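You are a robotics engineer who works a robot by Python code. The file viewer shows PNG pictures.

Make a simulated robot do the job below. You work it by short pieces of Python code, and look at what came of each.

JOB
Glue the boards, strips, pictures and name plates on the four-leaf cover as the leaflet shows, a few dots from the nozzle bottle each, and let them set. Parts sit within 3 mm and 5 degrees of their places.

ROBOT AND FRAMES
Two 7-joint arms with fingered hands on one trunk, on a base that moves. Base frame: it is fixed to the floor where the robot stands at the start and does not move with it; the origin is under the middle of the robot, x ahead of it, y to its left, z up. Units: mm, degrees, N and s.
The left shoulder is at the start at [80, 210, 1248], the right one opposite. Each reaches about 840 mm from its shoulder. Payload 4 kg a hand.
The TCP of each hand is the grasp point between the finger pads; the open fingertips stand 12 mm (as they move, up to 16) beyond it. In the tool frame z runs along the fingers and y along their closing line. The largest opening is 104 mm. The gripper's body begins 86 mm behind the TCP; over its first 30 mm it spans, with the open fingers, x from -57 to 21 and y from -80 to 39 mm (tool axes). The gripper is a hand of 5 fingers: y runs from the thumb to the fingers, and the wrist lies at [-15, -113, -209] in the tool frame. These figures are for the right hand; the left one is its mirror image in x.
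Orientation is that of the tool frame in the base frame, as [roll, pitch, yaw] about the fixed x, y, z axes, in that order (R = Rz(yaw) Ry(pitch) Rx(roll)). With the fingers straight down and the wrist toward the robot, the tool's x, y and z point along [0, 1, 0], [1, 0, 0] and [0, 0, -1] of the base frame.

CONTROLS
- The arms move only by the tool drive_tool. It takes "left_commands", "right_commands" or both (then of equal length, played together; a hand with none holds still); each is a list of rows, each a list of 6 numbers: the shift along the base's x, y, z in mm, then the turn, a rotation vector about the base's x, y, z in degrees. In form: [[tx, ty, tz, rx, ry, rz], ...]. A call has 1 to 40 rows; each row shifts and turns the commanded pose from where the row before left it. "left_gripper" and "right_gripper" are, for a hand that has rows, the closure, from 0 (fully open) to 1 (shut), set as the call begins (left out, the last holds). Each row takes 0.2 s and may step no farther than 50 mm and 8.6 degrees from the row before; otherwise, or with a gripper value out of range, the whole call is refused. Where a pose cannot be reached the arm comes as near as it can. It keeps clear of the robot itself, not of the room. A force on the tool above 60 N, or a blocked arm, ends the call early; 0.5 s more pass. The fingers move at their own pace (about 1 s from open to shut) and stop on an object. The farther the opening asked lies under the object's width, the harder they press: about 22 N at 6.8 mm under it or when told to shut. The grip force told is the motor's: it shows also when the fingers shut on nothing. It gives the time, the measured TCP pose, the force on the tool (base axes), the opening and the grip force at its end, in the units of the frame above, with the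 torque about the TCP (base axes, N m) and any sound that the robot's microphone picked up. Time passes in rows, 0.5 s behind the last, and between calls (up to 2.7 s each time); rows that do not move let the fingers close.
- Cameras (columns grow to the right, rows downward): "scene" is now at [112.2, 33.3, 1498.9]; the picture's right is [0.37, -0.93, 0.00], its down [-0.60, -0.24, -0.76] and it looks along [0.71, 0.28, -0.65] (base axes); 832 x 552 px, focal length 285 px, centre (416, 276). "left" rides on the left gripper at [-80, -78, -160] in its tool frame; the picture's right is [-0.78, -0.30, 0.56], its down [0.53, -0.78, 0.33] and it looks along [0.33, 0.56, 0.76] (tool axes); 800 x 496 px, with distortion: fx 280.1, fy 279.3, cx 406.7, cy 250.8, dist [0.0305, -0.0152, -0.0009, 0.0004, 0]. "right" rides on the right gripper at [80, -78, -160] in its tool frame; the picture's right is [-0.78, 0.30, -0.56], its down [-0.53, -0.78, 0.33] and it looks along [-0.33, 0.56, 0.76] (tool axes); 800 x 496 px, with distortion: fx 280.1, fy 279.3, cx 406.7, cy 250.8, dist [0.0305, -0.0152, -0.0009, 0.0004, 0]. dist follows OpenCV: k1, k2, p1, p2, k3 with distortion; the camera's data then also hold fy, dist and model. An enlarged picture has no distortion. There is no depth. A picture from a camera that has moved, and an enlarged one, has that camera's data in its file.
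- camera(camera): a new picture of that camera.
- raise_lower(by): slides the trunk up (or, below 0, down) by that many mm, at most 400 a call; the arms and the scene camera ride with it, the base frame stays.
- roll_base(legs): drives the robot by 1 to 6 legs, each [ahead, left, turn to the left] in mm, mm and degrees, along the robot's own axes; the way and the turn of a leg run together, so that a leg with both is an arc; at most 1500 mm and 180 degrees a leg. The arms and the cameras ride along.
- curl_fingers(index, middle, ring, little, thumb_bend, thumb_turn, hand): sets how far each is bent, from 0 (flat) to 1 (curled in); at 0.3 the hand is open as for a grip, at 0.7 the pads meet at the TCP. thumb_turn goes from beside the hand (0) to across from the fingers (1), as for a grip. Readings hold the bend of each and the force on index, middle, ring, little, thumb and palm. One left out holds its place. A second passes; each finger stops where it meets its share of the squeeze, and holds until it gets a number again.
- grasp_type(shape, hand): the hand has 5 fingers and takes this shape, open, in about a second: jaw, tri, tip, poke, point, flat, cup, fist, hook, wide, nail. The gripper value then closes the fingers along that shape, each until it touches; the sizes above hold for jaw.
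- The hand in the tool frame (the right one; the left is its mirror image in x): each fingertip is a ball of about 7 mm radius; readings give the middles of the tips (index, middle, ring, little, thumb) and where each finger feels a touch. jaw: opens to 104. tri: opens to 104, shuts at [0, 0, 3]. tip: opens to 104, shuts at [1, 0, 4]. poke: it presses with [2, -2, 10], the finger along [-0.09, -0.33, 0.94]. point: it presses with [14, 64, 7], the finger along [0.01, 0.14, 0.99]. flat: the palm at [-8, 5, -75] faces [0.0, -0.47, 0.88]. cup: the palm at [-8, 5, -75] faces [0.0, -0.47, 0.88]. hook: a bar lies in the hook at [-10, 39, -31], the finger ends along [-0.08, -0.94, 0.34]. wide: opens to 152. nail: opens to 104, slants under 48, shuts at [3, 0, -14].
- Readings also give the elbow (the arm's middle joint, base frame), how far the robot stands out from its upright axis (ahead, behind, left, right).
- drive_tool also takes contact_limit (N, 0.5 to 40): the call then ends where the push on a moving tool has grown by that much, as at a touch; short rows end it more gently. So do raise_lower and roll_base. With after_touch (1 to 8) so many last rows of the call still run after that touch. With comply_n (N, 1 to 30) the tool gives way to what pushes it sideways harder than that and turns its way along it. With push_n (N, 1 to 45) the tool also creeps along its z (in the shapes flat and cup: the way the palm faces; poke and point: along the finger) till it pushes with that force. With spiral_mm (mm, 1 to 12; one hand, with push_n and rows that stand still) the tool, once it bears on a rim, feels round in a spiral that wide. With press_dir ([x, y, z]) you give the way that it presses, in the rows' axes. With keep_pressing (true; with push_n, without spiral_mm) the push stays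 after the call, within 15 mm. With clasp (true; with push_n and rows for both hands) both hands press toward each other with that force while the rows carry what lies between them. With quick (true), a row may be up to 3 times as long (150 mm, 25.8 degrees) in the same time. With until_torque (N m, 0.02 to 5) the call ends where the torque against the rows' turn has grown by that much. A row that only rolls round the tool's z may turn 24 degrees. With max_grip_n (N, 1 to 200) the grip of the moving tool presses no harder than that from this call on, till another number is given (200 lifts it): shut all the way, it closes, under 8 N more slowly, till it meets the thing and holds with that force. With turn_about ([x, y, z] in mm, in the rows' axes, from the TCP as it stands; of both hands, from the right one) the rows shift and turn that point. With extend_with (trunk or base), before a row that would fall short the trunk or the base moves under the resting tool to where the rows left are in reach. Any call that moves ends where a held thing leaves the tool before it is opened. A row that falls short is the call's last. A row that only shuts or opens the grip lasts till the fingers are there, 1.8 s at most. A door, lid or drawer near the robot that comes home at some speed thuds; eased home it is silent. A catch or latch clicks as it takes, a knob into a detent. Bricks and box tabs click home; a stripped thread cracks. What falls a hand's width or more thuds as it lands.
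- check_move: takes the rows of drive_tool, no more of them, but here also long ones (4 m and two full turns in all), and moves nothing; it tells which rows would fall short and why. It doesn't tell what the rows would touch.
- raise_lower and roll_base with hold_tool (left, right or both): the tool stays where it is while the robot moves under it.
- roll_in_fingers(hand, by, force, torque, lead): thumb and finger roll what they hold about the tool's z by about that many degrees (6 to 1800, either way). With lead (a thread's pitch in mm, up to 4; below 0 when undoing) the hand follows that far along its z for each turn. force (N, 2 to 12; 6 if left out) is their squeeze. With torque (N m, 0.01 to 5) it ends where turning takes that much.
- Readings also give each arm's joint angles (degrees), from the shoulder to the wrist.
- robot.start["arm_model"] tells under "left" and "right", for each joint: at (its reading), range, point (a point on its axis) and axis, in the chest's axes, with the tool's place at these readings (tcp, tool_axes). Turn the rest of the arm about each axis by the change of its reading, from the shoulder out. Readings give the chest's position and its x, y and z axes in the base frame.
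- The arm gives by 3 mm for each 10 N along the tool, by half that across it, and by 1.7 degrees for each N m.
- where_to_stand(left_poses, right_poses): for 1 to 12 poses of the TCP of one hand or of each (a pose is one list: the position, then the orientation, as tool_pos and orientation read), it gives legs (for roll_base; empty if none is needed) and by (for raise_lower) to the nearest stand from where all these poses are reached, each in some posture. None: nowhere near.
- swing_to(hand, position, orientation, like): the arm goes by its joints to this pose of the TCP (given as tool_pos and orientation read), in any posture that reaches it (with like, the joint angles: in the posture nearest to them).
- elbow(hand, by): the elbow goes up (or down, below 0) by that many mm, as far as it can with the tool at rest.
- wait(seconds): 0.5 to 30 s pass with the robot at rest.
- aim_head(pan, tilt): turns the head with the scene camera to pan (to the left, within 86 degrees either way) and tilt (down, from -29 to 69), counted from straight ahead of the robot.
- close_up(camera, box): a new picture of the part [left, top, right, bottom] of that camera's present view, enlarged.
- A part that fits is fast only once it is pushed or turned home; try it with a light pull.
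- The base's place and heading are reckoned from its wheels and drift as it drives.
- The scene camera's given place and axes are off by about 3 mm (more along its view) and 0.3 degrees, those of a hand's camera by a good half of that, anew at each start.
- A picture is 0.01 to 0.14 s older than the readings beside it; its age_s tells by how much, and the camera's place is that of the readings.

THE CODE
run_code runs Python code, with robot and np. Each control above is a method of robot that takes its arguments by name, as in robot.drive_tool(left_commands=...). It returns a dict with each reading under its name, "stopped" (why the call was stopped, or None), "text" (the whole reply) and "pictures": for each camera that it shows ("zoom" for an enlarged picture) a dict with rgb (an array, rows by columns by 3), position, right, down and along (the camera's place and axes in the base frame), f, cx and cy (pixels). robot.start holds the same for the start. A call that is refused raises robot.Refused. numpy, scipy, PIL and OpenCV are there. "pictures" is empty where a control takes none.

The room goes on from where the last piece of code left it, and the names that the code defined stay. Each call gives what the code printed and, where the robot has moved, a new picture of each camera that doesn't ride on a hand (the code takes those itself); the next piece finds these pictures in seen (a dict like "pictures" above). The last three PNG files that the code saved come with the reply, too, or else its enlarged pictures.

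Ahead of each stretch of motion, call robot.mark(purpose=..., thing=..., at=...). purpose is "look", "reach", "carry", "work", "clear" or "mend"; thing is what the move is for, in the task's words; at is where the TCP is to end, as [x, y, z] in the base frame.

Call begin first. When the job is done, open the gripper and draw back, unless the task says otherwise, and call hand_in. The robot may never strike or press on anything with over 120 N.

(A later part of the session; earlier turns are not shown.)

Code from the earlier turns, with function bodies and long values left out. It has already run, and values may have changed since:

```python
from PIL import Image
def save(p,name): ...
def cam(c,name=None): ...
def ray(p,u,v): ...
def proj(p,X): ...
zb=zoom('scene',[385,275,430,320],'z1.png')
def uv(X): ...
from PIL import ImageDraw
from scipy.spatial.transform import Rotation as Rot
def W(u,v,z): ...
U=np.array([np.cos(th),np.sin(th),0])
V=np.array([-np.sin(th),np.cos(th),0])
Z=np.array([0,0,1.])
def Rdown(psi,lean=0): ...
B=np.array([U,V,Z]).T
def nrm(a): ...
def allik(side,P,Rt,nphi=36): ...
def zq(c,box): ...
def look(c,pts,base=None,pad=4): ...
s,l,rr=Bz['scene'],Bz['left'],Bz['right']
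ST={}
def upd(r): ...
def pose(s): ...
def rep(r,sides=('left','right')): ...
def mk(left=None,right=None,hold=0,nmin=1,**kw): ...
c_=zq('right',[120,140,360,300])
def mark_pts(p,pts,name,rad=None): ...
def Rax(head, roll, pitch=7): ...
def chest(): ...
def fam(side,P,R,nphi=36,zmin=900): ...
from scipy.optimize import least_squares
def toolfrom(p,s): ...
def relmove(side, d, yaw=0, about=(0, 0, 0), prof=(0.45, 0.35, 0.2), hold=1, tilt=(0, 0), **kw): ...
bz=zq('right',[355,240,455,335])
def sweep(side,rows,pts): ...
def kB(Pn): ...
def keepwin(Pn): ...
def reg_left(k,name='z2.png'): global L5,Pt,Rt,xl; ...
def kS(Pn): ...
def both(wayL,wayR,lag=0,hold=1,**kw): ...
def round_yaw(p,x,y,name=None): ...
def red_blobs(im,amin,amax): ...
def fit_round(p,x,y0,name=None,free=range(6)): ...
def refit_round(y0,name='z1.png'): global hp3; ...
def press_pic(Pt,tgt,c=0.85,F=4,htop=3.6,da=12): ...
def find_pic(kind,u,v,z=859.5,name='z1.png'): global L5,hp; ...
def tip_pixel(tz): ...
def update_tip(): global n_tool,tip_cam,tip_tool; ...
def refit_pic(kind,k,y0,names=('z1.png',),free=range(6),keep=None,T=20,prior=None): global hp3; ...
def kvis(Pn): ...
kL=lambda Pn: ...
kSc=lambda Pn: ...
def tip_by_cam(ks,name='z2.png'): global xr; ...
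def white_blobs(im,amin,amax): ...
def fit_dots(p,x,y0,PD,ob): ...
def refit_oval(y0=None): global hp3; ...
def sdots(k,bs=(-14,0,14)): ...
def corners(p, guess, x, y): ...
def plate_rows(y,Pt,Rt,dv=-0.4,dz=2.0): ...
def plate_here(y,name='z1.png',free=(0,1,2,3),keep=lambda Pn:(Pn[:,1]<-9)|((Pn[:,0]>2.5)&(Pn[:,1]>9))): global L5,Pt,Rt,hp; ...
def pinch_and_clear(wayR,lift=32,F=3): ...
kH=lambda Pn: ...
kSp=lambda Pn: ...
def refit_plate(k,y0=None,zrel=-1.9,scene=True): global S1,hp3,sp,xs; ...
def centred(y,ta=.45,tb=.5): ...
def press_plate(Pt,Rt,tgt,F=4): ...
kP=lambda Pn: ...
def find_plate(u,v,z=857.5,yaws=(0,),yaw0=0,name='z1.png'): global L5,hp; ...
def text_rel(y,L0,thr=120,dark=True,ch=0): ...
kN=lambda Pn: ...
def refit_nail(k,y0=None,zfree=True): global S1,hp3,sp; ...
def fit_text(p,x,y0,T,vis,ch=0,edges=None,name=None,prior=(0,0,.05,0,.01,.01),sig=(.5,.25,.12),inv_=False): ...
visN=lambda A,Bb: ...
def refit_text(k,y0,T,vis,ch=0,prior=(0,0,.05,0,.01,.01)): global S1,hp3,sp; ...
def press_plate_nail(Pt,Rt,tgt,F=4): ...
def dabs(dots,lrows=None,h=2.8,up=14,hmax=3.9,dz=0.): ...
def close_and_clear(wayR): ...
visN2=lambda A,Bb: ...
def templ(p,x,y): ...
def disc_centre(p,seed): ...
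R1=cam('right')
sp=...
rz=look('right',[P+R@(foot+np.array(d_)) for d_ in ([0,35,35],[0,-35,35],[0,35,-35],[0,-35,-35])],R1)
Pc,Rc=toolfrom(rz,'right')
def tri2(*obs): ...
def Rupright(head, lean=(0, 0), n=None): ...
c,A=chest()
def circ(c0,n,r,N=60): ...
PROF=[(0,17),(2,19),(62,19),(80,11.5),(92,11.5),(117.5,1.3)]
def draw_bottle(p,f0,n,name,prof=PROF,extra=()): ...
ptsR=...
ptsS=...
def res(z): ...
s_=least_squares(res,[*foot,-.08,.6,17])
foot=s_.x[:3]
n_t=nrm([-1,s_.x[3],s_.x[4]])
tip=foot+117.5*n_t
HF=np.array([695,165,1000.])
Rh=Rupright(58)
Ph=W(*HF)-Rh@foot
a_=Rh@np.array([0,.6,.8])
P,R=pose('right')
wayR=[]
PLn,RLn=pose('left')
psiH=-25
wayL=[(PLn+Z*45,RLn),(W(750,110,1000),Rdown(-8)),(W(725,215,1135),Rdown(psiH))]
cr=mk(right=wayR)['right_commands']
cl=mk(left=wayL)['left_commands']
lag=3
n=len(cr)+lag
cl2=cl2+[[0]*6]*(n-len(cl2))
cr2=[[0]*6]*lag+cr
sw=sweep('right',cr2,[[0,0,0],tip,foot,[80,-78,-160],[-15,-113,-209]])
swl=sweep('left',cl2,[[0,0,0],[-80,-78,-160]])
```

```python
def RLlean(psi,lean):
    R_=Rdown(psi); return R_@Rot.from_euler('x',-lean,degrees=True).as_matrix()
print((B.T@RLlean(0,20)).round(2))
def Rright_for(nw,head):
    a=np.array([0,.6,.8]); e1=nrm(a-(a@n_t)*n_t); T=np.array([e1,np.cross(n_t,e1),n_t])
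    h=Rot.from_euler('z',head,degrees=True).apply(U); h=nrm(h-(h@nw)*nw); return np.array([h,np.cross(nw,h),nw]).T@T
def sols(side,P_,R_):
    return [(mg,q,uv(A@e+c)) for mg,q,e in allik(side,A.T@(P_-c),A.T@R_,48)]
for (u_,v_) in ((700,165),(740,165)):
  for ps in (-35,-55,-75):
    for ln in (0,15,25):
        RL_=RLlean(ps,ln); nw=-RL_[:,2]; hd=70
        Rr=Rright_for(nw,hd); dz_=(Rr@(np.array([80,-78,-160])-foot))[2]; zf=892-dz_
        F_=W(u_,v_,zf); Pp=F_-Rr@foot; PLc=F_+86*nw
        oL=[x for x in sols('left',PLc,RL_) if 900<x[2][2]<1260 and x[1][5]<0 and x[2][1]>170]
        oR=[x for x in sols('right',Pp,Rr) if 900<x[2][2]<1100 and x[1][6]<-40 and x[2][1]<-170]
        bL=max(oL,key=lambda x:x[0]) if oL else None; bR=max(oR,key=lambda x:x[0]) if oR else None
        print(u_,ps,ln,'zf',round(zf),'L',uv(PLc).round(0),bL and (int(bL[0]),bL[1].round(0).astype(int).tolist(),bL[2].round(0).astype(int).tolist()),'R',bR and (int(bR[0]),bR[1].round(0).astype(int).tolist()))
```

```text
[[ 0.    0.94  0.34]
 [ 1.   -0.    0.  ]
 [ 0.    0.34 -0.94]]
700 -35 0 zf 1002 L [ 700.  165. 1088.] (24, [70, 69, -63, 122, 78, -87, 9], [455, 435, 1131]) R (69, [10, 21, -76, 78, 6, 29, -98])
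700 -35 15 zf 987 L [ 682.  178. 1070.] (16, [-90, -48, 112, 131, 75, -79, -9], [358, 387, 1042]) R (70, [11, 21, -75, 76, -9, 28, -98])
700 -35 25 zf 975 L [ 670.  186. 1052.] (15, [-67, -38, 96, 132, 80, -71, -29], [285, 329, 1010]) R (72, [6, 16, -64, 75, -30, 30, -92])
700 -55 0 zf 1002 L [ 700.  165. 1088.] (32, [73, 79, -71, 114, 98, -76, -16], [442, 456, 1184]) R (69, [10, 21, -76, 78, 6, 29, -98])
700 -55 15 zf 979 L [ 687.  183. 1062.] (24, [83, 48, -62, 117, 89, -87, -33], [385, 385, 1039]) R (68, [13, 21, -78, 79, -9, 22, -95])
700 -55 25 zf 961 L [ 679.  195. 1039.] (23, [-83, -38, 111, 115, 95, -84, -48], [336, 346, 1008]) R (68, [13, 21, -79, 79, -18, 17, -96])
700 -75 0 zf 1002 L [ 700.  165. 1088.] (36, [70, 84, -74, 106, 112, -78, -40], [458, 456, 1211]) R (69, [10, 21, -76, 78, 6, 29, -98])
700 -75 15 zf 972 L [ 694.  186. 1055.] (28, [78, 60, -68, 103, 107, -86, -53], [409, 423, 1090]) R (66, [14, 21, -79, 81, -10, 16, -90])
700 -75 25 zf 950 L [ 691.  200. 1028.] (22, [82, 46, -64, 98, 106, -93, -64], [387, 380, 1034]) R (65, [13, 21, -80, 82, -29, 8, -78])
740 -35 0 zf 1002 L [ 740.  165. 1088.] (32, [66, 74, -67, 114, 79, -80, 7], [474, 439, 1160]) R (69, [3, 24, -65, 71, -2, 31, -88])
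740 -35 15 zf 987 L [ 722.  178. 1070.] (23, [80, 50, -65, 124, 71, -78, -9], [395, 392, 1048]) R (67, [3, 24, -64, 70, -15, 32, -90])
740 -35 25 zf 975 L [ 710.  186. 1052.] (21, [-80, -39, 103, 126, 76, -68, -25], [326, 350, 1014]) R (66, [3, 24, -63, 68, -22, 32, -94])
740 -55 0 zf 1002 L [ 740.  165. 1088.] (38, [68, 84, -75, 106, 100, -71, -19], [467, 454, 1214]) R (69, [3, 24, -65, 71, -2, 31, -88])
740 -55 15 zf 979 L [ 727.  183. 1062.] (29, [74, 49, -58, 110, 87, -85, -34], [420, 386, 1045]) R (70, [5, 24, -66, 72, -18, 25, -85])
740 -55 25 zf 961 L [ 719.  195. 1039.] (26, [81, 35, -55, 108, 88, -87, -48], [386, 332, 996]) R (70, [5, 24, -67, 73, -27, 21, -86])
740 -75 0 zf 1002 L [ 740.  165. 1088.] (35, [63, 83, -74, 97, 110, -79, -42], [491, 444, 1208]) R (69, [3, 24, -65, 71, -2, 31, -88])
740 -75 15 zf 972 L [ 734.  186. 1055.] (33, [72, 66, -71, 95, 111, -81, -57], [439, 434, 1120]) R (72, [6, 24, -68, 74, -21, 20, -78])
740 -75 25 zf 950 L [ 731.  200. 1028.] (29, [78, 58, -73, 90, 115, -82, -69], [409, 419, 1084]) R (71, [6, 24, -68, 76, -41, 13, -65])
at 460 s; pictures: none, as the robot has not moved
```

```python
HF=np.array([705,165,1010.])
Rh=Rupright(55); Ph=W(*HF)-Rh@foot
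P,R=pose('right'); PLn,RLn=pose('left')
wayR=[]
for t_,hd,ro_,pi_ in ((.18,24,145,4),(.42,36,95,-3),(.66,46,45,-11),(.86,52,3,-18)):
    wayR.append((P+(Ph-P)*t_+Z*20*np.sin(np.pi*t_),Rax(hd,ro_,pi_)))
wayR.append((Ph,Rh))
psiH=-40
wayL=[(PLn+Z*45,RLn),(W(760,115,1000),Rdown(-15)),(W(735,205,1140),Rdown(psiH))]
cr=mk(right=wayR)['right_commands']; lag=2; n=len(cr)+lag+1
cl2=mk(left=wayL,nmin=17)['left_commands']; cl2=cl2+[[0]*6]*(n-len(cl2)); cr2=[[0]*6]*lag+cr+[[0]*6]
tx=robot.check_move(left_commands=cl2,right_commands=cr2)['text'].split('\n')[0]; print(tx)
sw=sweep('right',cr2,[[0,0,0],tip,[80,-78,-160]]); swl=sweep('left',cl2,[[0,0,0],[-80,-78,-160]])
print('min cam z',sw[:,2,2].min(),'last',sw[-1],'min tip-left',np.linalg.norm(sw[:,1]-swl[:,0],axis=1).min().round(),'min tcp',np.linalg.norm(sw[:,0]-swl[:,0],axis=1).min().round())
assert 'every row' in tx
robot.mark(purpose="carry",thing="nozzle bottle",at=list(map(float,Ph)))
r=robot.drive_tool(left_commands=cl2,right_commands=cr2); rep(r); print(r['right_touch'],uv(r['left_elbow']),uv(r['right_elbow']))
P,R=pose('right'); S1=cam('scene'); L1=cam('left'); R1=cam('right')
box=[P+R@q+d for q in (foot,tip) for d in (np.array([35,35,15]),-np.array([35,35,15]),np.array([35,-35,0]),np.array([-35,35,0]))]
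sp=look('scene',box,S1); lp=look('left',box,L1); rz=look('right',box,R1)
draw_bottle(sp,P+R@foot,R@n_t,'z1.png'); draw_bottle(lp,P+R@foot,R@n_t,'z2.png'); save(rz,'z3.png')
```

```text
every row is in reach
min cam z 900.3 last [[ 725.1  171.2 1045.6]
 [ 705.   165.  1127.5]
 [ 650.8   64.1  900.3]] min tip-left 52.0 min tcp 101.0
t 467.3 stopped: None 
  left uvz [ 734.7  204.3 1135.7] ori [-179.7, -0.3, 59.6] F [0.4, 0.8, 0.8] w 21.5 gf 0.0 ff [0.0, 0.0, 0.0, 0.0, 0.0, 0.1]
     tips [[-3.0, 17.5, -13.0], [8.2, -3.5, -48.0], [25.0, -6.8, -55.9], [35.7, -8.8, -60.7], [-2.4, -18.7, -14.7]] q [-33, 101, 75, 109, -69, -115, -107]
  right uvz [ 726.6  170.3 1045.9] ori [-8.1, 59.0, 15.1] F [-0.6, 1.0, -0.4] w 11.1 gf 5.0 ff [2.0, 1.4, 4.5, 0.0, 5.3, 0.0]
     tips [[7.9, 11.6, 4.1], [-9.0, 12.0, 3.9], [-25.8, -4.5, -63.3], [-37.6, -5.9, -70.5], [-1.2, -13.4, 2.6]] q [-12, 11, -50, 81, 24, 24, -129]
[[8.8, 18.5, -24.4], [-12.6, 9.2, -1.1], [-24.8, 3.2, -37.3], None, [-0.5, -16.2, -19.8]] [ 615.8   -5.2 1294.1] [ 428.8 -253.5  950.7]
at 467 s; pictures: scene, z1.png, z2.png, z3.png
```

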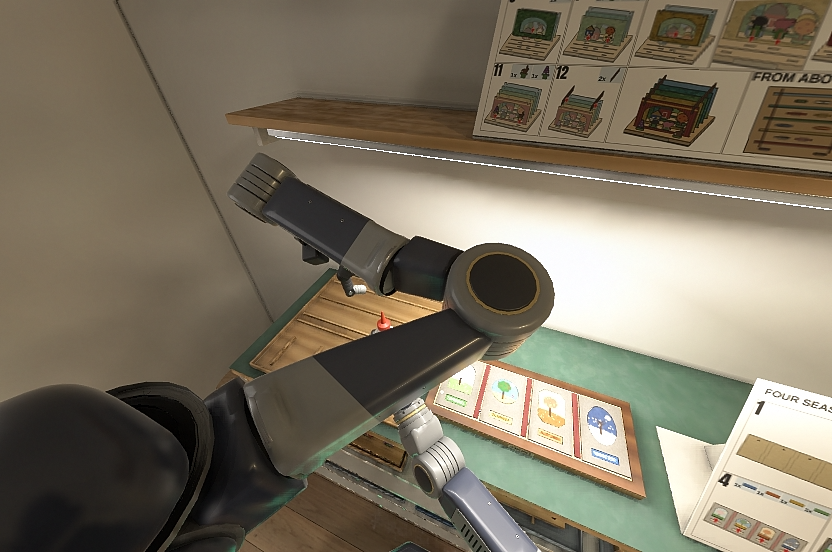

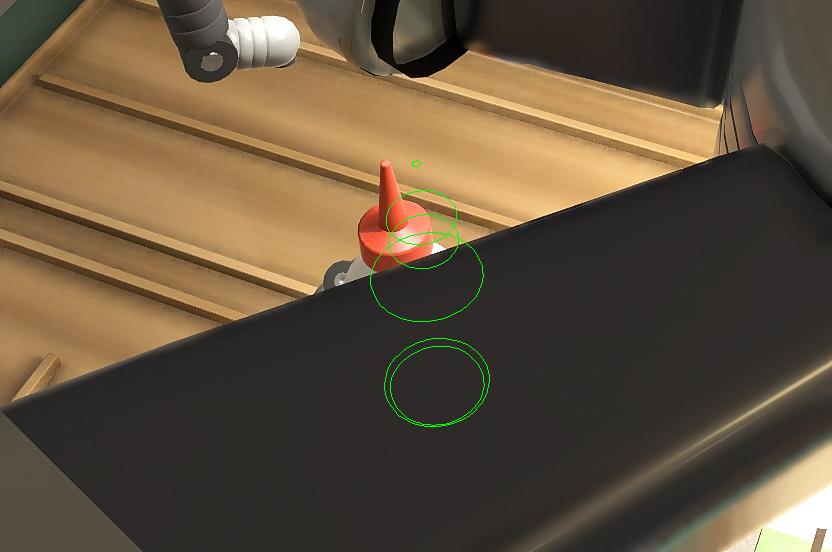

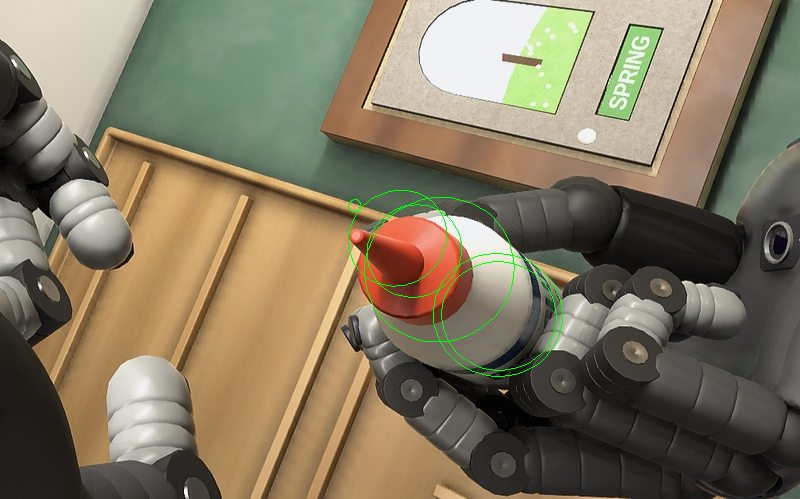

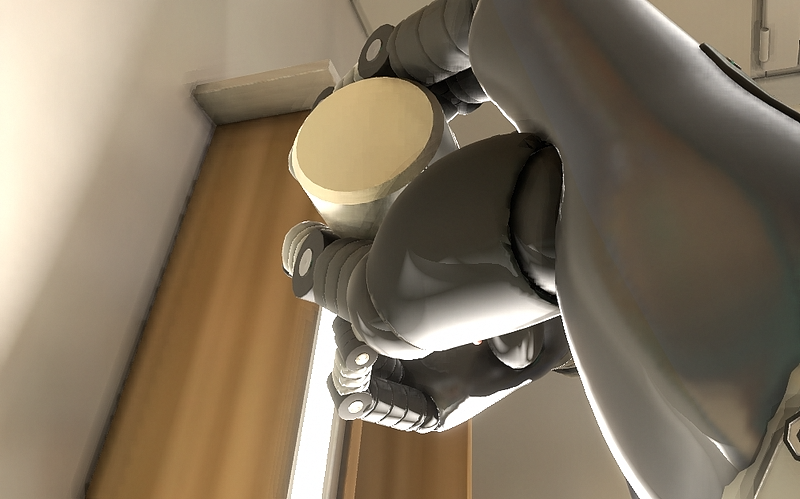

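```python
lz=look('left',[P+R@(foot+n_t*h_)+d for h_ in (10,100) for d in (np.array([22,22,0]),-np.array([22,22,0]),np.array([22,-22,0]),np.array([-22,22,0]))],L1); save(lz,'z1.png')
rz2=look('right',[P+R@(foot+n_t*h_)+d for h_ in (0,45) for d in (np.array([20,20,0]),-np.array([20,20,0]),np.array([20,-20,0]),np.array([-20,20,0]))],R1); save(rz2,'z2.png')
save(bz,'z3.png')
X_,e_=tri2((sp,(385,163)),(lp,(357,235))); print('tip',uv(X_),e_,'pred',uv(P+R@tip))
print(uv(lp['position']))
c,A=chest()
for ps in (-40,-20,0,20,40,60):
    for pp in (W(702,175,1096),W(700,169.5,933)):
        o=[x for x in sols('left',pp,Rdown(ps)) if 900<x[2][2]<1400 and x[1][5]<0 and x[2][1]<170 and x[1][0]<20 and x[1][4]<30]
        if o:
            b_=max(o,key=lambda x:x[0]); print(ps,int(pp[2]),int(b_[0]),b_[1].round(0),b_[2],len(o))
        else: print(ps,int(pp[2]),'none')
```

```text
tip [ 700.8  171.1 1132.9] [0.9, 0.9] pred [ 707.   164.3 1128. ]
[ 624.1  192.3 1296.9]
-40 1096 12 [ -42.  112.   88.  119.  -77.  -98. -117.] [ 572.9  -31.8 1359.3] 4
-40 933 26 [ -36.   91.  117.  117.  -48.  -88. -131.] [ 611.   -21.3 1262.8] 19
-20 1096 20 [-50. 102.  81. 126. -69. -94. -96.] [ 552.2  -68.8 1309.3] 6
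-20 933 23 [ -41.   96.  123.  123.  -39.  -74. -119.] [ 591.3  -39.6 1289.7] 20
0 1096 17 [-62. 105.  80. 130. -72. -76. -74.] [ 499.4  -96.8 1320.3] 9
0 933 20 [ -52.   95.  124.  127.  -30.  -59. -100.] [ 548.2  -76.3 1286.8] 19
20 1096 17 [-72. 100.  78. 129. -80. -65. -45.] [ 454.7 -118.  1296.3] 12
20 933 20 [-63.  95. 123. 126. -32. -41. -74.] [ 498.9 -104.2 1285.2] 19
40 1096 21 [-78.  98.  78. 125. -96. -59. -11.] [ 425.1 -126.1 1283.2] 12
40 933 24 [-70.  95. 122. 122. -57. -26. -29.] [ 464.  -117.1 1284.7] 19
60 1096 28 [ -77.   92.   77.  118. -109.  -66.   19.] [ 426.2 -128.  1251.1] 12
60 933 31 [-75.  90. 116. 115. -97. -33.  30.] [ 440.7 -125.2 1255.8] 19
at 467 s; pictures: z1.png, z2.png, z3.png
```

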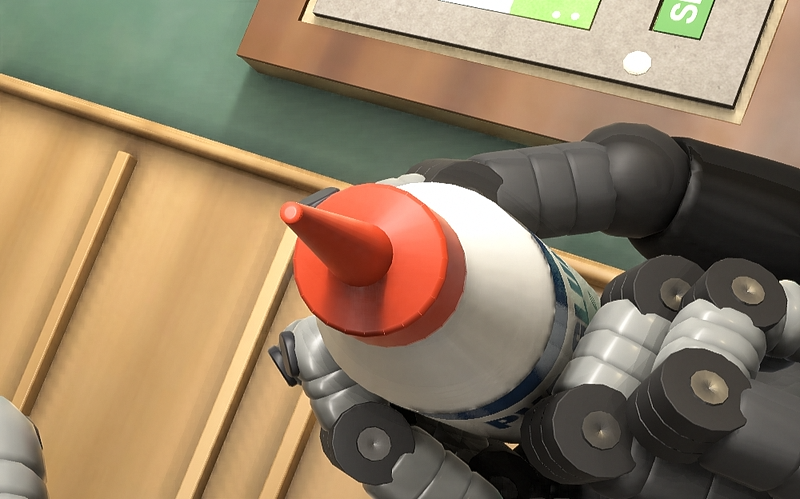

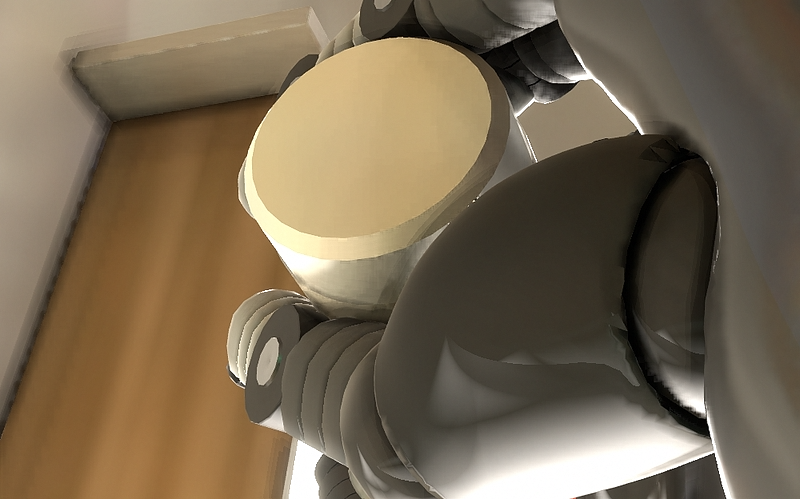

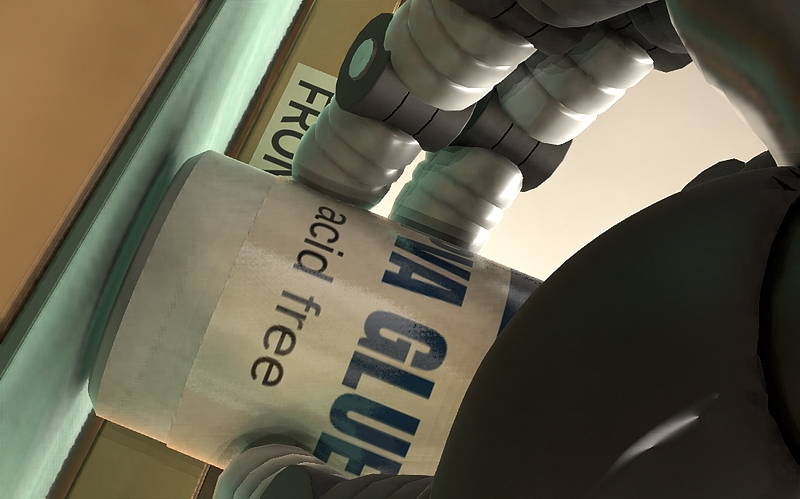

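```python
def fitring(p_,pts,c0,n):
    def res(z):
        out=[]
        for q_ in pts:
            o_,d_=ray(p_,*q_); cc_=c0+z[0]*n; X_=o_+d_*((cc_-o_)@n)/(d_@n); out.append(np.linalg.norm(X_-cc_)-z[1])
        return out
    s_=least_squares(res,[85,12]); return s_.x.round(1),np.round(s_.fun,1)
# start axis from the tip in three early pictures
T0,e_=tri2((zb,(391,80)),(c_,(722,431)),(l,(380,200))); print(uv(T0),e_)
o_,d_=ray(zb,391,80); T0s=o_+d_*((T0-o_)@d_); F0=T0s-117.5*Z
print('cap top',fitring(zb,[(345,180),(352,197),(372,207),(400,210),(425,204),(441,191),(445,177),(430,153),(360,154)],F0,Z))
print('cap bot',fitring(zb,[(346,212),(356,229),(378,239),(402,241),(426,235),(442,220)],F0,Z))
print('band top',fitring(zb,[(322,305),(345,327),(398,338),(445,326),(474,296)],F0,Z))
def on_cyl(p_,px,F_,n,r=19):
    o_,d_=ray(p_,*px); o2=o_-F_; o2p=o2-(o2@n)*n; dp=d_-(d_@n)*n; a=dp@dp; b=2*o2p@dp; c__=o2p@o2p-r*r; t=(-b-np.sqrt(max(b*b-4*a*c__,0)))/(2*a); X_=o2+t*d_; Xp=X_-(X_@n)*n
    return round(float(np.degrees(np.arctan2(Xp@V,Xp@U))%360)),round(float(X_@n),1)
print('start: P',on_cyl(zb,(327,352),F0,Z),'U',on_cyl(zb,(428,374),F0,Z),'E',on_cyl(zb,(449,364),F0,Z))
o_,d_=ray(l,380,200); F0l=o_+d_*((T0-o_)@d_)-117.5*Z; print('start(left): P',on_cyl(l,(363,345),F0l,Z),'G',on_cyl(l,(425,335),F0l,Z))
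draw_bottle(zb,F0,Z,'z1.png',prof=[(0,17),(2,19),(62,19),(80,12),(91,12),(117.5,1.3)])
```

```text
[699.6 168.1 963.5] [2.2, 1.4, 2.1]
cap top (array([86.9, 11.8]), array([-0.2,  0.1, -0.3, -0.3,  0.2,  0.4,  0.3,  0. , -0.3]))
cap bot (array([77.2, 11.9]), array([-0.2, -0.1, -0.3, -0.1,  0.4,  0.3]))
band top (array([52.7, 19.7]), array([ 0.2,  0.3, -0.1, -0.1, -0.2]))
start: P (126, 35.8) U (216, 38.1) E (234, 38.2)
start(left): P (126, 36.5) G (187, 35.9)
at 467 s; pictures: z1.png
```

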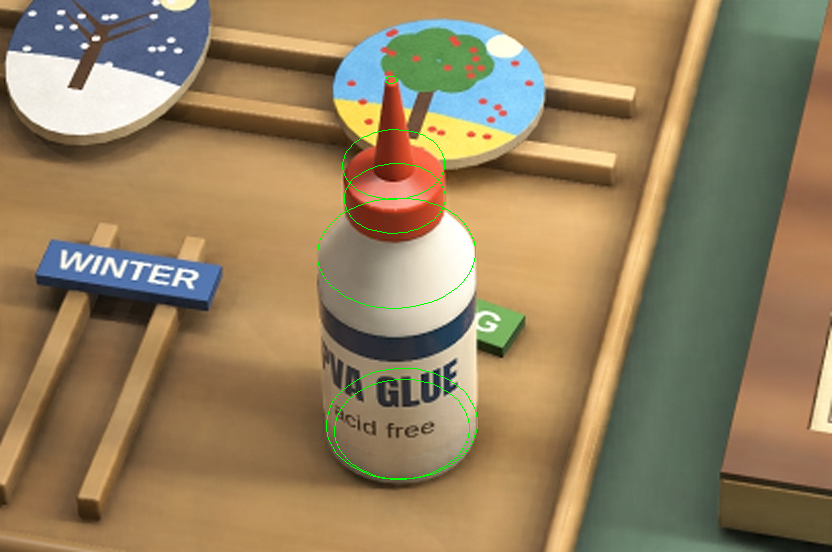

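```python
PROF=[(-1,17),(1,19),(52.7,19.2),(61,19),(77.2,11.9),(86.9,11.8),(117.5,1.3)]
def fit_bottle(obs,F_,n0=Z,wn=0):
    def res(z):
        f0=z[:3]; n=nrm(n0+z[3]*U+z[4]*V); out=[z[3]*wn,z[4]*wn]
        for p_,kind,pts,wt in obs:
            for q_ in pts:
                o_,d_=ray(p_,*q_)
                if kind=='tip': out+=list(wt*np.cross(f0+117.5*n-o_,d_))
                elif kind=='sil': out.append(wt*(abs((o_-f0)@nrm(np.cross(d_,n)))-19))
                else:
                    cc_=f0+kind[0]*n; X_=o_+d_*((cc_-o_)@n)/(d_@n); out.append(wt*(np.linalg.norm(X_-cc_)-kind[1]))
        return np.array(out)
    s_=least_squares(res,[*F_,0,0]); n=nrm(n0+s_.x[3]*U+s_.x[4]*V); print('foot',uv(s_.x[:3]),'n',(B.T@n).round(3),'cap',uv(s_.x[:3]+82*n),'res',s_.fun.round(1)); return s_.x[:3],n
obs=[(lz,'tip',[(290,212)],1),
     (lz,(86.9,11.8),[(294,270),(305,303),(335,329),(370,336),(410,322),(437,292),(447,255),(437,215),(410,191),(380,184),(345,190)],1),
     (lz,(77.2,11.9),[(385,347),(420,339),(450,313),(466,275),(460,240)],1),
     (lz,(52.7,19.2),[(440,413),(490,402),(530,371),(552,325),(553,285),(540,245)],.5),
     (sp,'tip',[(385,163)],.3)]
Fb,nb=fit_bottle(obs,P+R@foot)
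draw_bottle(lz,Fb,nb,'z1.png',PROF)
print('P',on_cyl(lz,(507,424),Fb,nb),'E',on_cyl(lz,(562,268),Fb,nb))
Fb2,nb2=fit_bottle(obs[:-1],P+R@foot)
print('left pose',uv(pose('left')[0]),uv(toolfrom(lz,'left')[0]))
print('foot by right hand',uv(P+R@foot))
```

```text
foot [ 702.2  166.2 1014.9] n [-0.001  0.039  0.999] cap [ 702.1  169.4 1096.8] res [-0.   0.   0.  -0.1  0.  -0.   0.1  0.1  0.  -0.2 -0.2  0.   0.3  0.2
 -0.1 -0.3  0.1 -0.1 -0.3 -0.   0.   0.1  0.1  0.1  0.  -0.   0.1  0.1
  0.4  0.3]
P (127, 27.2) E (226, 36.2)
foot [ 702.   166.4 1014.5] n [0.003 0.036 0.999] cap [ 702.3  169.4 1096.5] res [ 0.   0.   0.1  0.   0.  -0.   0.1  0.1  0.1 -0.1 -0.1  0.   0.4  0.2
 -0.1 -0.3  0.1 -0.1 -0.3 -0.   0.   0.   0.   0.  -0.  -0.   0.1]
left pose [ 734.7  204.3 1135.7] [ 735.9  205.1 1137.5]
foot by right hand [ 706.3  163.9 1010.5]
at 467 s; pictures: z1.png
```

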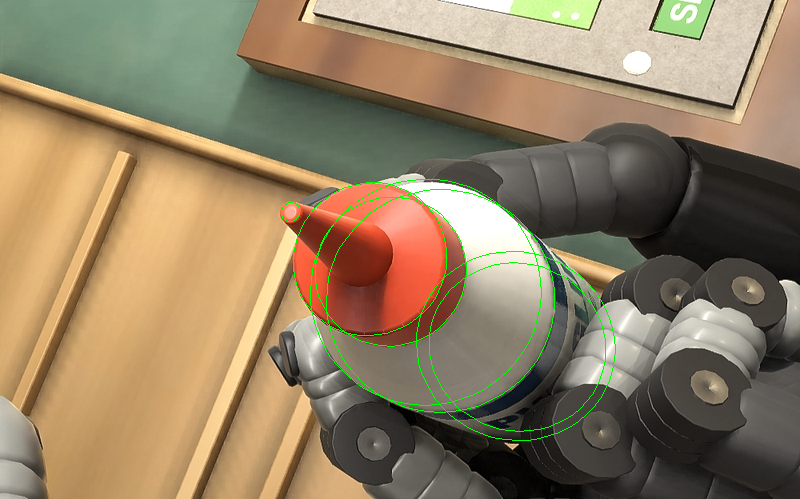

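```python
psiG=-15; RG=Rdown(psiG)
PG=Fb+81*nb+Z*3.5-RG[:,1]*1.0
cm=mk(left=[(PG,RG)],hold=1,step=16,astep=6); print(len(cm['left_commands']),uv(PG)); tx=robot.check_move(**cm)['text'].split('\n')[0]; print(tx)
assert 'every row' in tx
robot.mark(purpose="reach",thing="nozzle bottle",at=list(map(float,PG)))
r=robot.grasp_type(shape='tri',hand='left'); upd(r)
cm=mk(left=[(PG,RG)],hold=1,step=16,astep=6)
r=robot.drive_tool(**cm,left_gripper=0.5,max_grip_n=6); rep(r); print(uv(r['left_elbow']))
def see_cap(Fb,nb):
    global L1,S1,lz,sp
    L1=cam('left'); S1=cam('scene')
    box=[Fb+nb*h_+d for h_ in (30,120) for d in (np.array([30,30,0]),-np.array([30,30,0]),np.array([30,-30,0]),np.array([-30,30,0]))]
    lz=look('left',box,L1); sp=look('scene',box,S1); draw_bottle(lz,Fb,nb,'z1.png',PROF); save(lz,'z2.png'); draw_bottle(sp,Fb,nb,'z3.png',PROF)
see_cap(Fb,nb)
```

```text
7 [ 701.2  169.6 1099.3]
every row is in reach
t 470.1 stopped: None 
  left uvz [ 700.1  170.4 1099.8] ori [179.9, 0.2, 84.3] F [0.1, -0.4, -0.2] w 51.9 gf 0.1 ff [0.0, 0.0, 0.0, 0.0, 0.0, 0.1]
     tips [[-9.3, 33.4, 4.3], [9.9, 33.5, 4.3], [25.3, -7.1, -55.5], [36.7, -8.5, -62.8], [0.0, -33.9, 2.5]] q [-54, 97, 76, 128, -67, -96, -87]
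  right uvz [ 727.   169.9 1045.8] ori [-8.1, 59.0, 15.1] F [0.9, 0.2, -1.3] w 12.8 gf 5.4 ff [1.8, 1.4, 4.4, 0.0, 4.7, 0.0]
     tips [[7.9, 11.6, 4.1], [-9.0, 12.0, 3.9], [-25.8, -4.5, -63.3], [-37.6, -5.9, -70.5], [-0.1, -12.1, 2.5]] q [-12, 11, -50, 80, 23, 25, -129]
[ 542.3  -79.9 1281.7]
at 470 s; pictures: scene, z1.png, z2.png, z3.png
```

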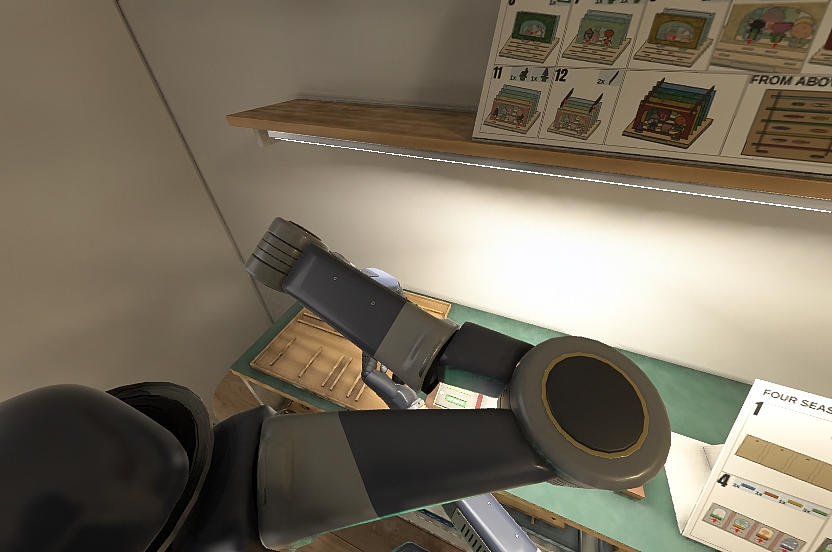

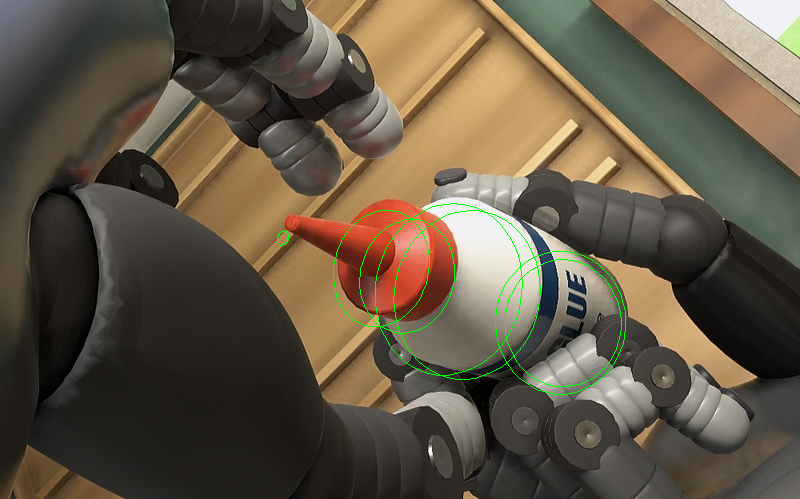

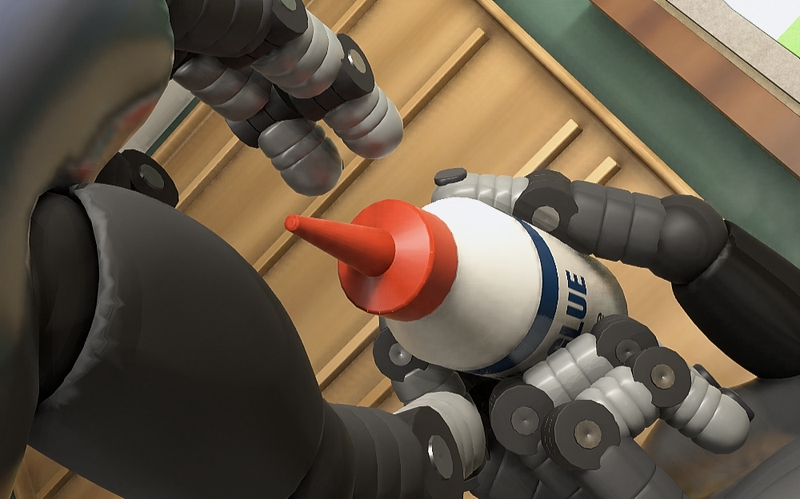

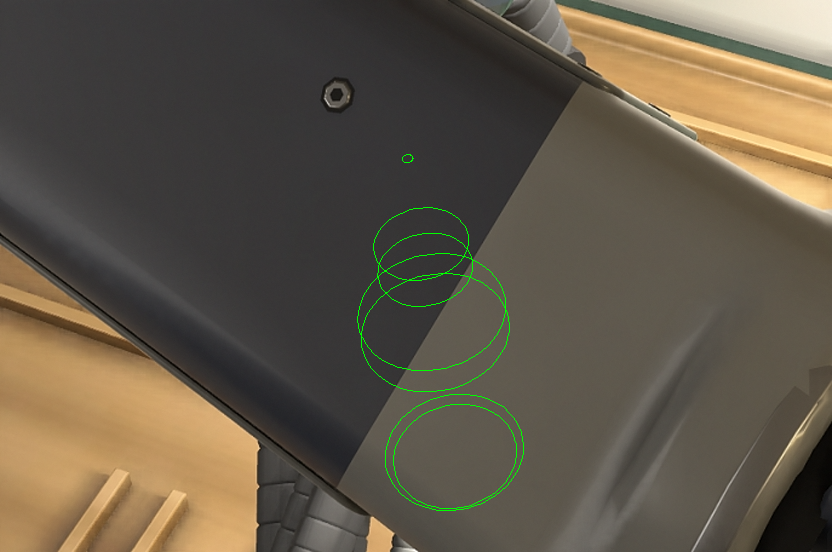

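```python
obs=[(lz,'tip',[(291,222)],1),
     (lz,(86.9,11.8),[(339,275),(349,301),(375,314),(403,307),(425,280),(432,250),(425,218),(405,202),(385,199),(362,211)],1),
     (lz,(77.2,11.9),[(400,321),(425,314),(448,291),(457,262),(452,233)],1),
     (lz,(52.7,19.2),[(470,370),(505,360),(533,326),(544,288),(538,248),(521,221)],.5),
     (lz,'sil',[(560,240),(590,254)],.3)]
Fb2,nb2=fit_bottle(obs,Fb)
draw_bottle(lz,Fb2,nb2,'z1.png',PROF)
Pc,Rc=toolfrom(lz,'left'); PLn,RLn=pose('left')
print('cap in tool',(Rc.T@(Fb2+82*nb2-Pc)).round(1),'axis',(Rc.T@nb2).round(3), uv(Pc),uv(PLn))
mark_pts(lz,[Pc+Rc@np.array(t_) for t_ in ST['left_fingertips']],'z2.png',rad=7)
print('E',on_cyl(lz,(576,280),Fb2,nb2),'U',on_cyl(lz,(576,305),Fb2,nb2))
```

```text
foot [ 703.   165.4 1013.2] n [0.017 0.029 0.999] cap [ 704.4  167.8 1095.2] res [ 0.   0.  -0.4  0.3 -0.1 -0.1  0.3  0.1  0.2 -0.1 -0.2  0.1 -0.1  0.1
 -0.1  0.1 -0.4 -0.4 -0.2  0.   0.   0.3  0.2  0.2  0.2  0.2 -0.   0. ]
cap in tool [-2.4  1.9  5.7] axis [ 0.033  0.013 -0.999] [ 703.2  170.7 1100.9] [ 700.1  170.4 1099.8]
E (240, 33.3) U (222, 33.9)
at 470 s; pictures: z1.png, z2.png
```

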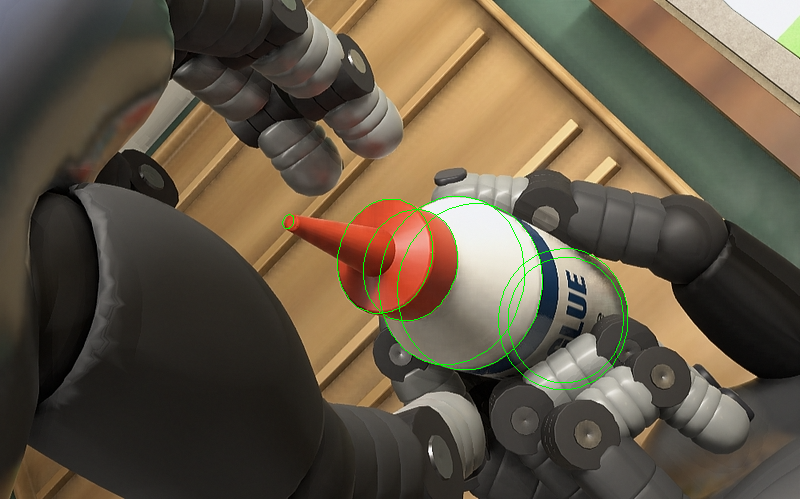

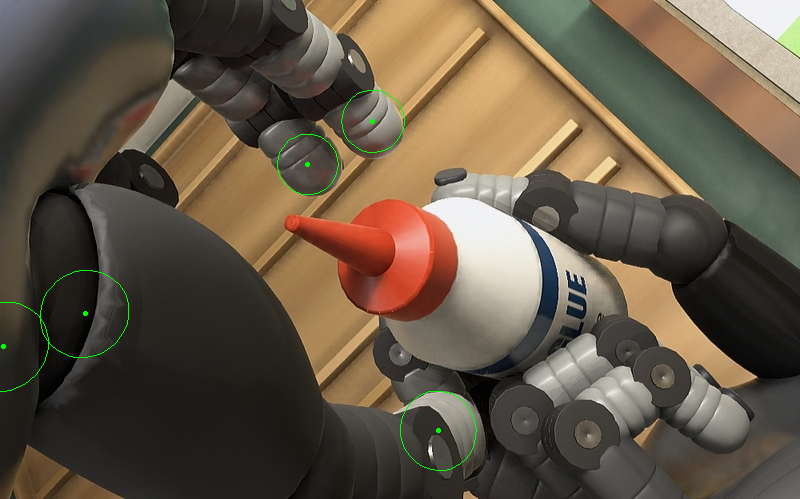

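```python
d_=B.T@(Rc@np.array([-2.4,.9,2.8]))
relmove('left',d_,left_gripper=0.68)
L1=cam('left'); lz=zq('left',[int(v_) for v_ in (lambda q:(q[:,0].min(),q[:,1].min(),q[:,0].max(),q[:,1].max()))(proj(L1,[Fb2+nb2*h_+d for h_ in (30,120) for d in (np.array([30,30,0]),-np.array([30,30,0]),np.array([30,-30,0]),np.array([-30,30,0]))]))])
Pc,Rc=toolfrom(lz,'left'); capT=Rc.T@(Fb2+82*nb2-Pc); print('cap in tool',capT.round(1)); draw_bottle(lz,Fb2,nb2,'z1.png',PROF)
if abs(capT[0])<1.6 and abs(capT[1]-1)<2.5 and 0.8<capT[2]<4.8:
    r=robot.drive_tool(left_commands=[[0]*6]*4,left_gripper=1.0,max_grip_n=7); rep(r); print(r['left_touch'],r['right_touch'],r['left_mean force'],r['right_mean force'])
    L1=cam('left'); lz=look('left',[Fb2+nb2*h_+d for h_ in (30,120) for d in (np.array([30,30,0]),-np.array([30,30,0]),np.array([30,-30,0]),np.array([-30,30,0]))],L1); save(lz,'z2.png')
```

```text
cap in tool [0.6 3.3 2.8]
t 473.0 stopped: None 
  left uvz [ 701.   167.3 1098.5] ori [179.9, 0.2, 84.2] F [0.6, -0.1, 0.2] w 18.1 gf 7.3 ff [4.0, 3.7, 0.0, 0.0, 6.5, 0.0]
     tips [[-9.1, 15.1, 3.6], [8.5, 16.3, 3.6], [25.0, -6.5, -62.8], [35.9, -7.3, -68.5], [0.7, -17.3, 3.0]] q [-54, 97, 77, 128, -66, -95, -87]
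  right uvz [ 727.2  169.  1045. ] ori [-8.1, 59.0, 15.1] F [-1.2, -0.4, -0.6] w 13.0 gf 5.0 ff [1.4, 1.6, 3.7, 0.0, 3.5, 0.1]
     tips [[7.9, 10.9, 4.1], [-8.3, 11.2, 2.5], [-25.3, -5.1, -65.4], [-37.6, -5.9, -70.5], [-0.1, -12.1, 2.5]] q [-12, 11, -50, 80, 23, 25, -129]
[[-6.8, 10.9, 4.3], [5.6, 10.4, 4.4], None, None, [-0.1, -10.9, 3.3]] [[9.3, 19.2, -24.4], [-11.7, 8.6, -1.5], [-25.9, 1.9, -40.4], None, [-1.6, -16.8, -18.5]] [0.69, -0.15, 0.06] [-0.45, 0.13, -0.86]
at 473 s; pictures: scene, z1.png, z2.png
```

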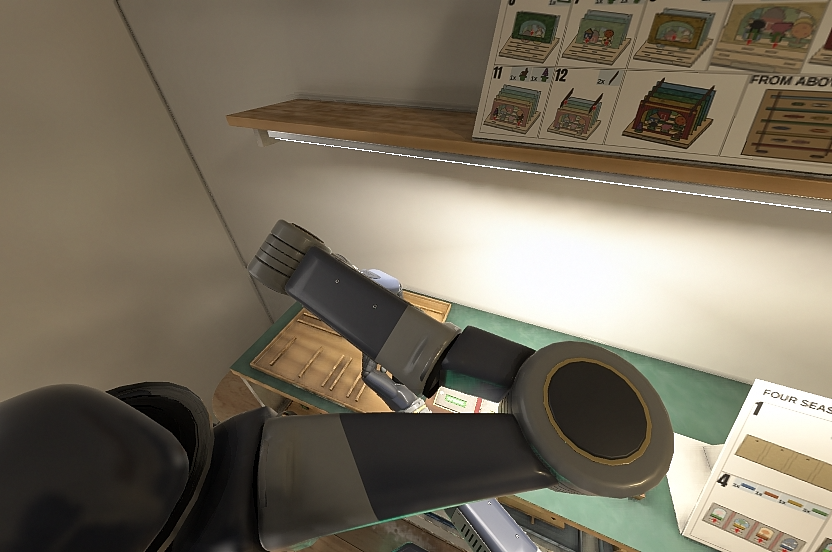

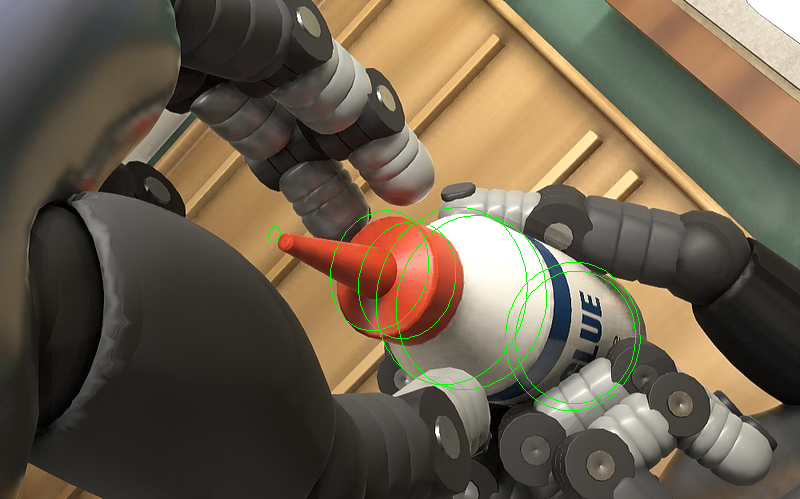

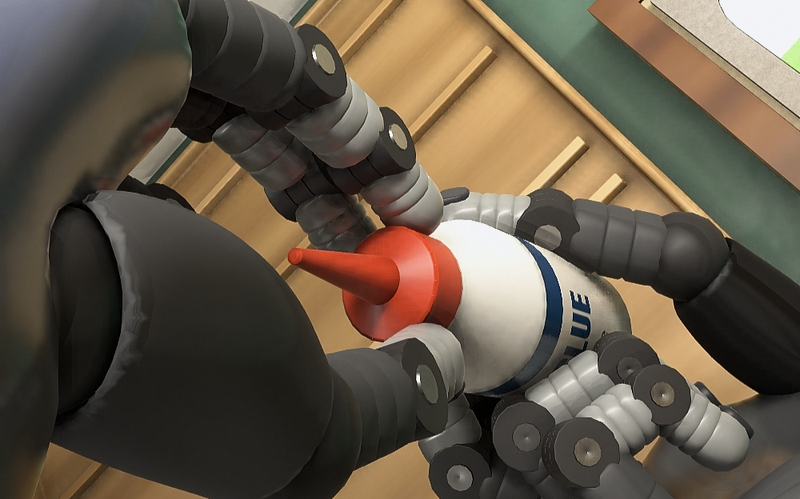

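```python
P,R=pose('right'); back=-nrm(R@np.array([0.515,-.05,.854])*np.array([1,1,0])); print(B.T@back)
PRend=W(640,-120,1045); RRend=Rot.from_euler('z',-15,degrees=True).as_matrix()@R
robot.mark(purpose="clear",thing="nozzle bottle",at=list(map(float,PRend)))
r=robot.drive_tool(right_commands=[list(back*k)+[0,0,0] for k in (1.5,2,2.5,4)],right_gripper=0.15); rep(r); print(r['left_touch'],r['right_touch'])
L1=cam('left'); lz=look('left',[Fb2+nb2*h_+d for h_ in (0,120) for d in (np.array([40,40,0]),-np.array([40,40,0]),np.array([40,-40,0]),np.array([-40,40,0]))],L1); save(lz,'z2.png')
R1=cam('right'); save(R1,'z1.png')
```

```text
[-0.98550394 -0.16965253  0.        ]
t 474.3 stopped: None 
  left uvz [ 700.8  167.3 1098.4] ori [179.9, 0.2, 84.2] F [-0.6, 0.0, 0.2] w 18.0 gf 7.3 ff [3.7, 3.7, 0.0, 0.0, 6.7, 0.0]
     tips [[-9.1, 15.1, 3.6], [8.2, 15.4, 3.8], [23.8, -5.4, -66.5], [36.3, -6.0, -69.1], [0.7, -17.3, 3.0]] q [-54, 97, 77, 128, -66, -95, -87]
  right uvz [ 714.8  169.1 1045.2] ori [-9.0, 58.6, 14.4] F [0.4, -0.2, 0.5] w 86.0 gf 0.1 ff [0.0, 0.0, 0.0, 0.1, 0.0, 0.1]
     tips [[9.5, 47.8, 5.5], [-9.6, 48.6, 4.9], [-24.8, -5.8, -57.9], [-35.7, -7.8, -63.9], [0.5, -48.9, 2.8]] q [-12, 10, -51, 82, 22, 24, -129]
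Traceback (most recent call last):
  File "code238", line 4, in <module>
    r=robot.drive_tool(right_commands=[list(back*k)+[0,0,0] for k in (1.5,2,2.5,4)],right_gripper=0.15); rep(r); print(r['left_touch'],r['right_touch'])
                                                                                                                                       ~^^^^^^^^^^^^^^^
KeyError: 'right_touch'
at 474 s; pictures: scene
```

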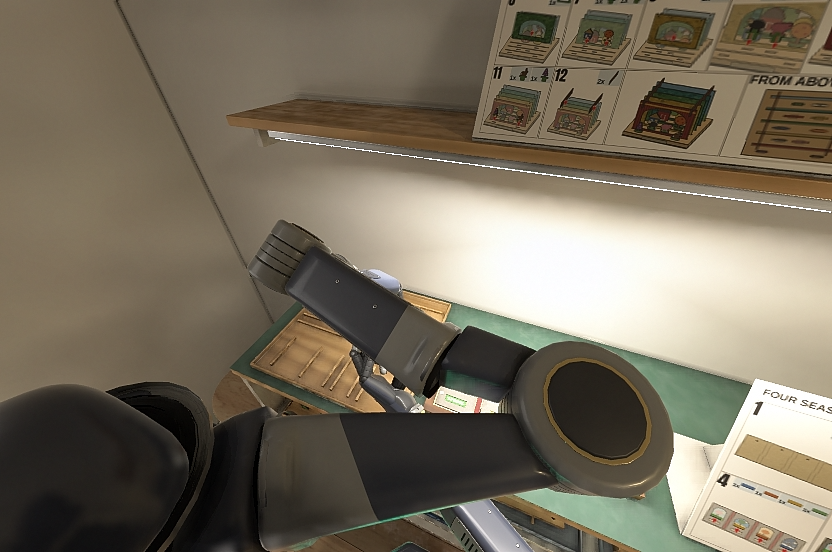

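```python
L1=cam('left'); lz=look('left',[Fb2+nb2*h_+d for h_ in (0,120) for d in (np.array([30,30,0]),-np.array([30,30,0]),np.array([30,-30,0]),np.array([-30,30,0]))],L1); save(lz,'z2.png')
R1=cam('right'); rz=look('right',[Fb2+nb2*h_+d for h_ in (0,100) for d in (np.array([30,30,0]),-np.array([30,30,0]),np.array([30,-30,0]),np.array([-30,30,0]))],R1); save(rz,'z1.png'); print(r['left_touch'],r['left_mean force'] if 'left_mean force' in r else '')
```

```text
[[-6.1, 10.8, 4.0], [6.0, 11.0, 3.6], None, None, [0.5, -12.3, 2.6]]
at 474 s; pictures: z2.png, z1.png
```

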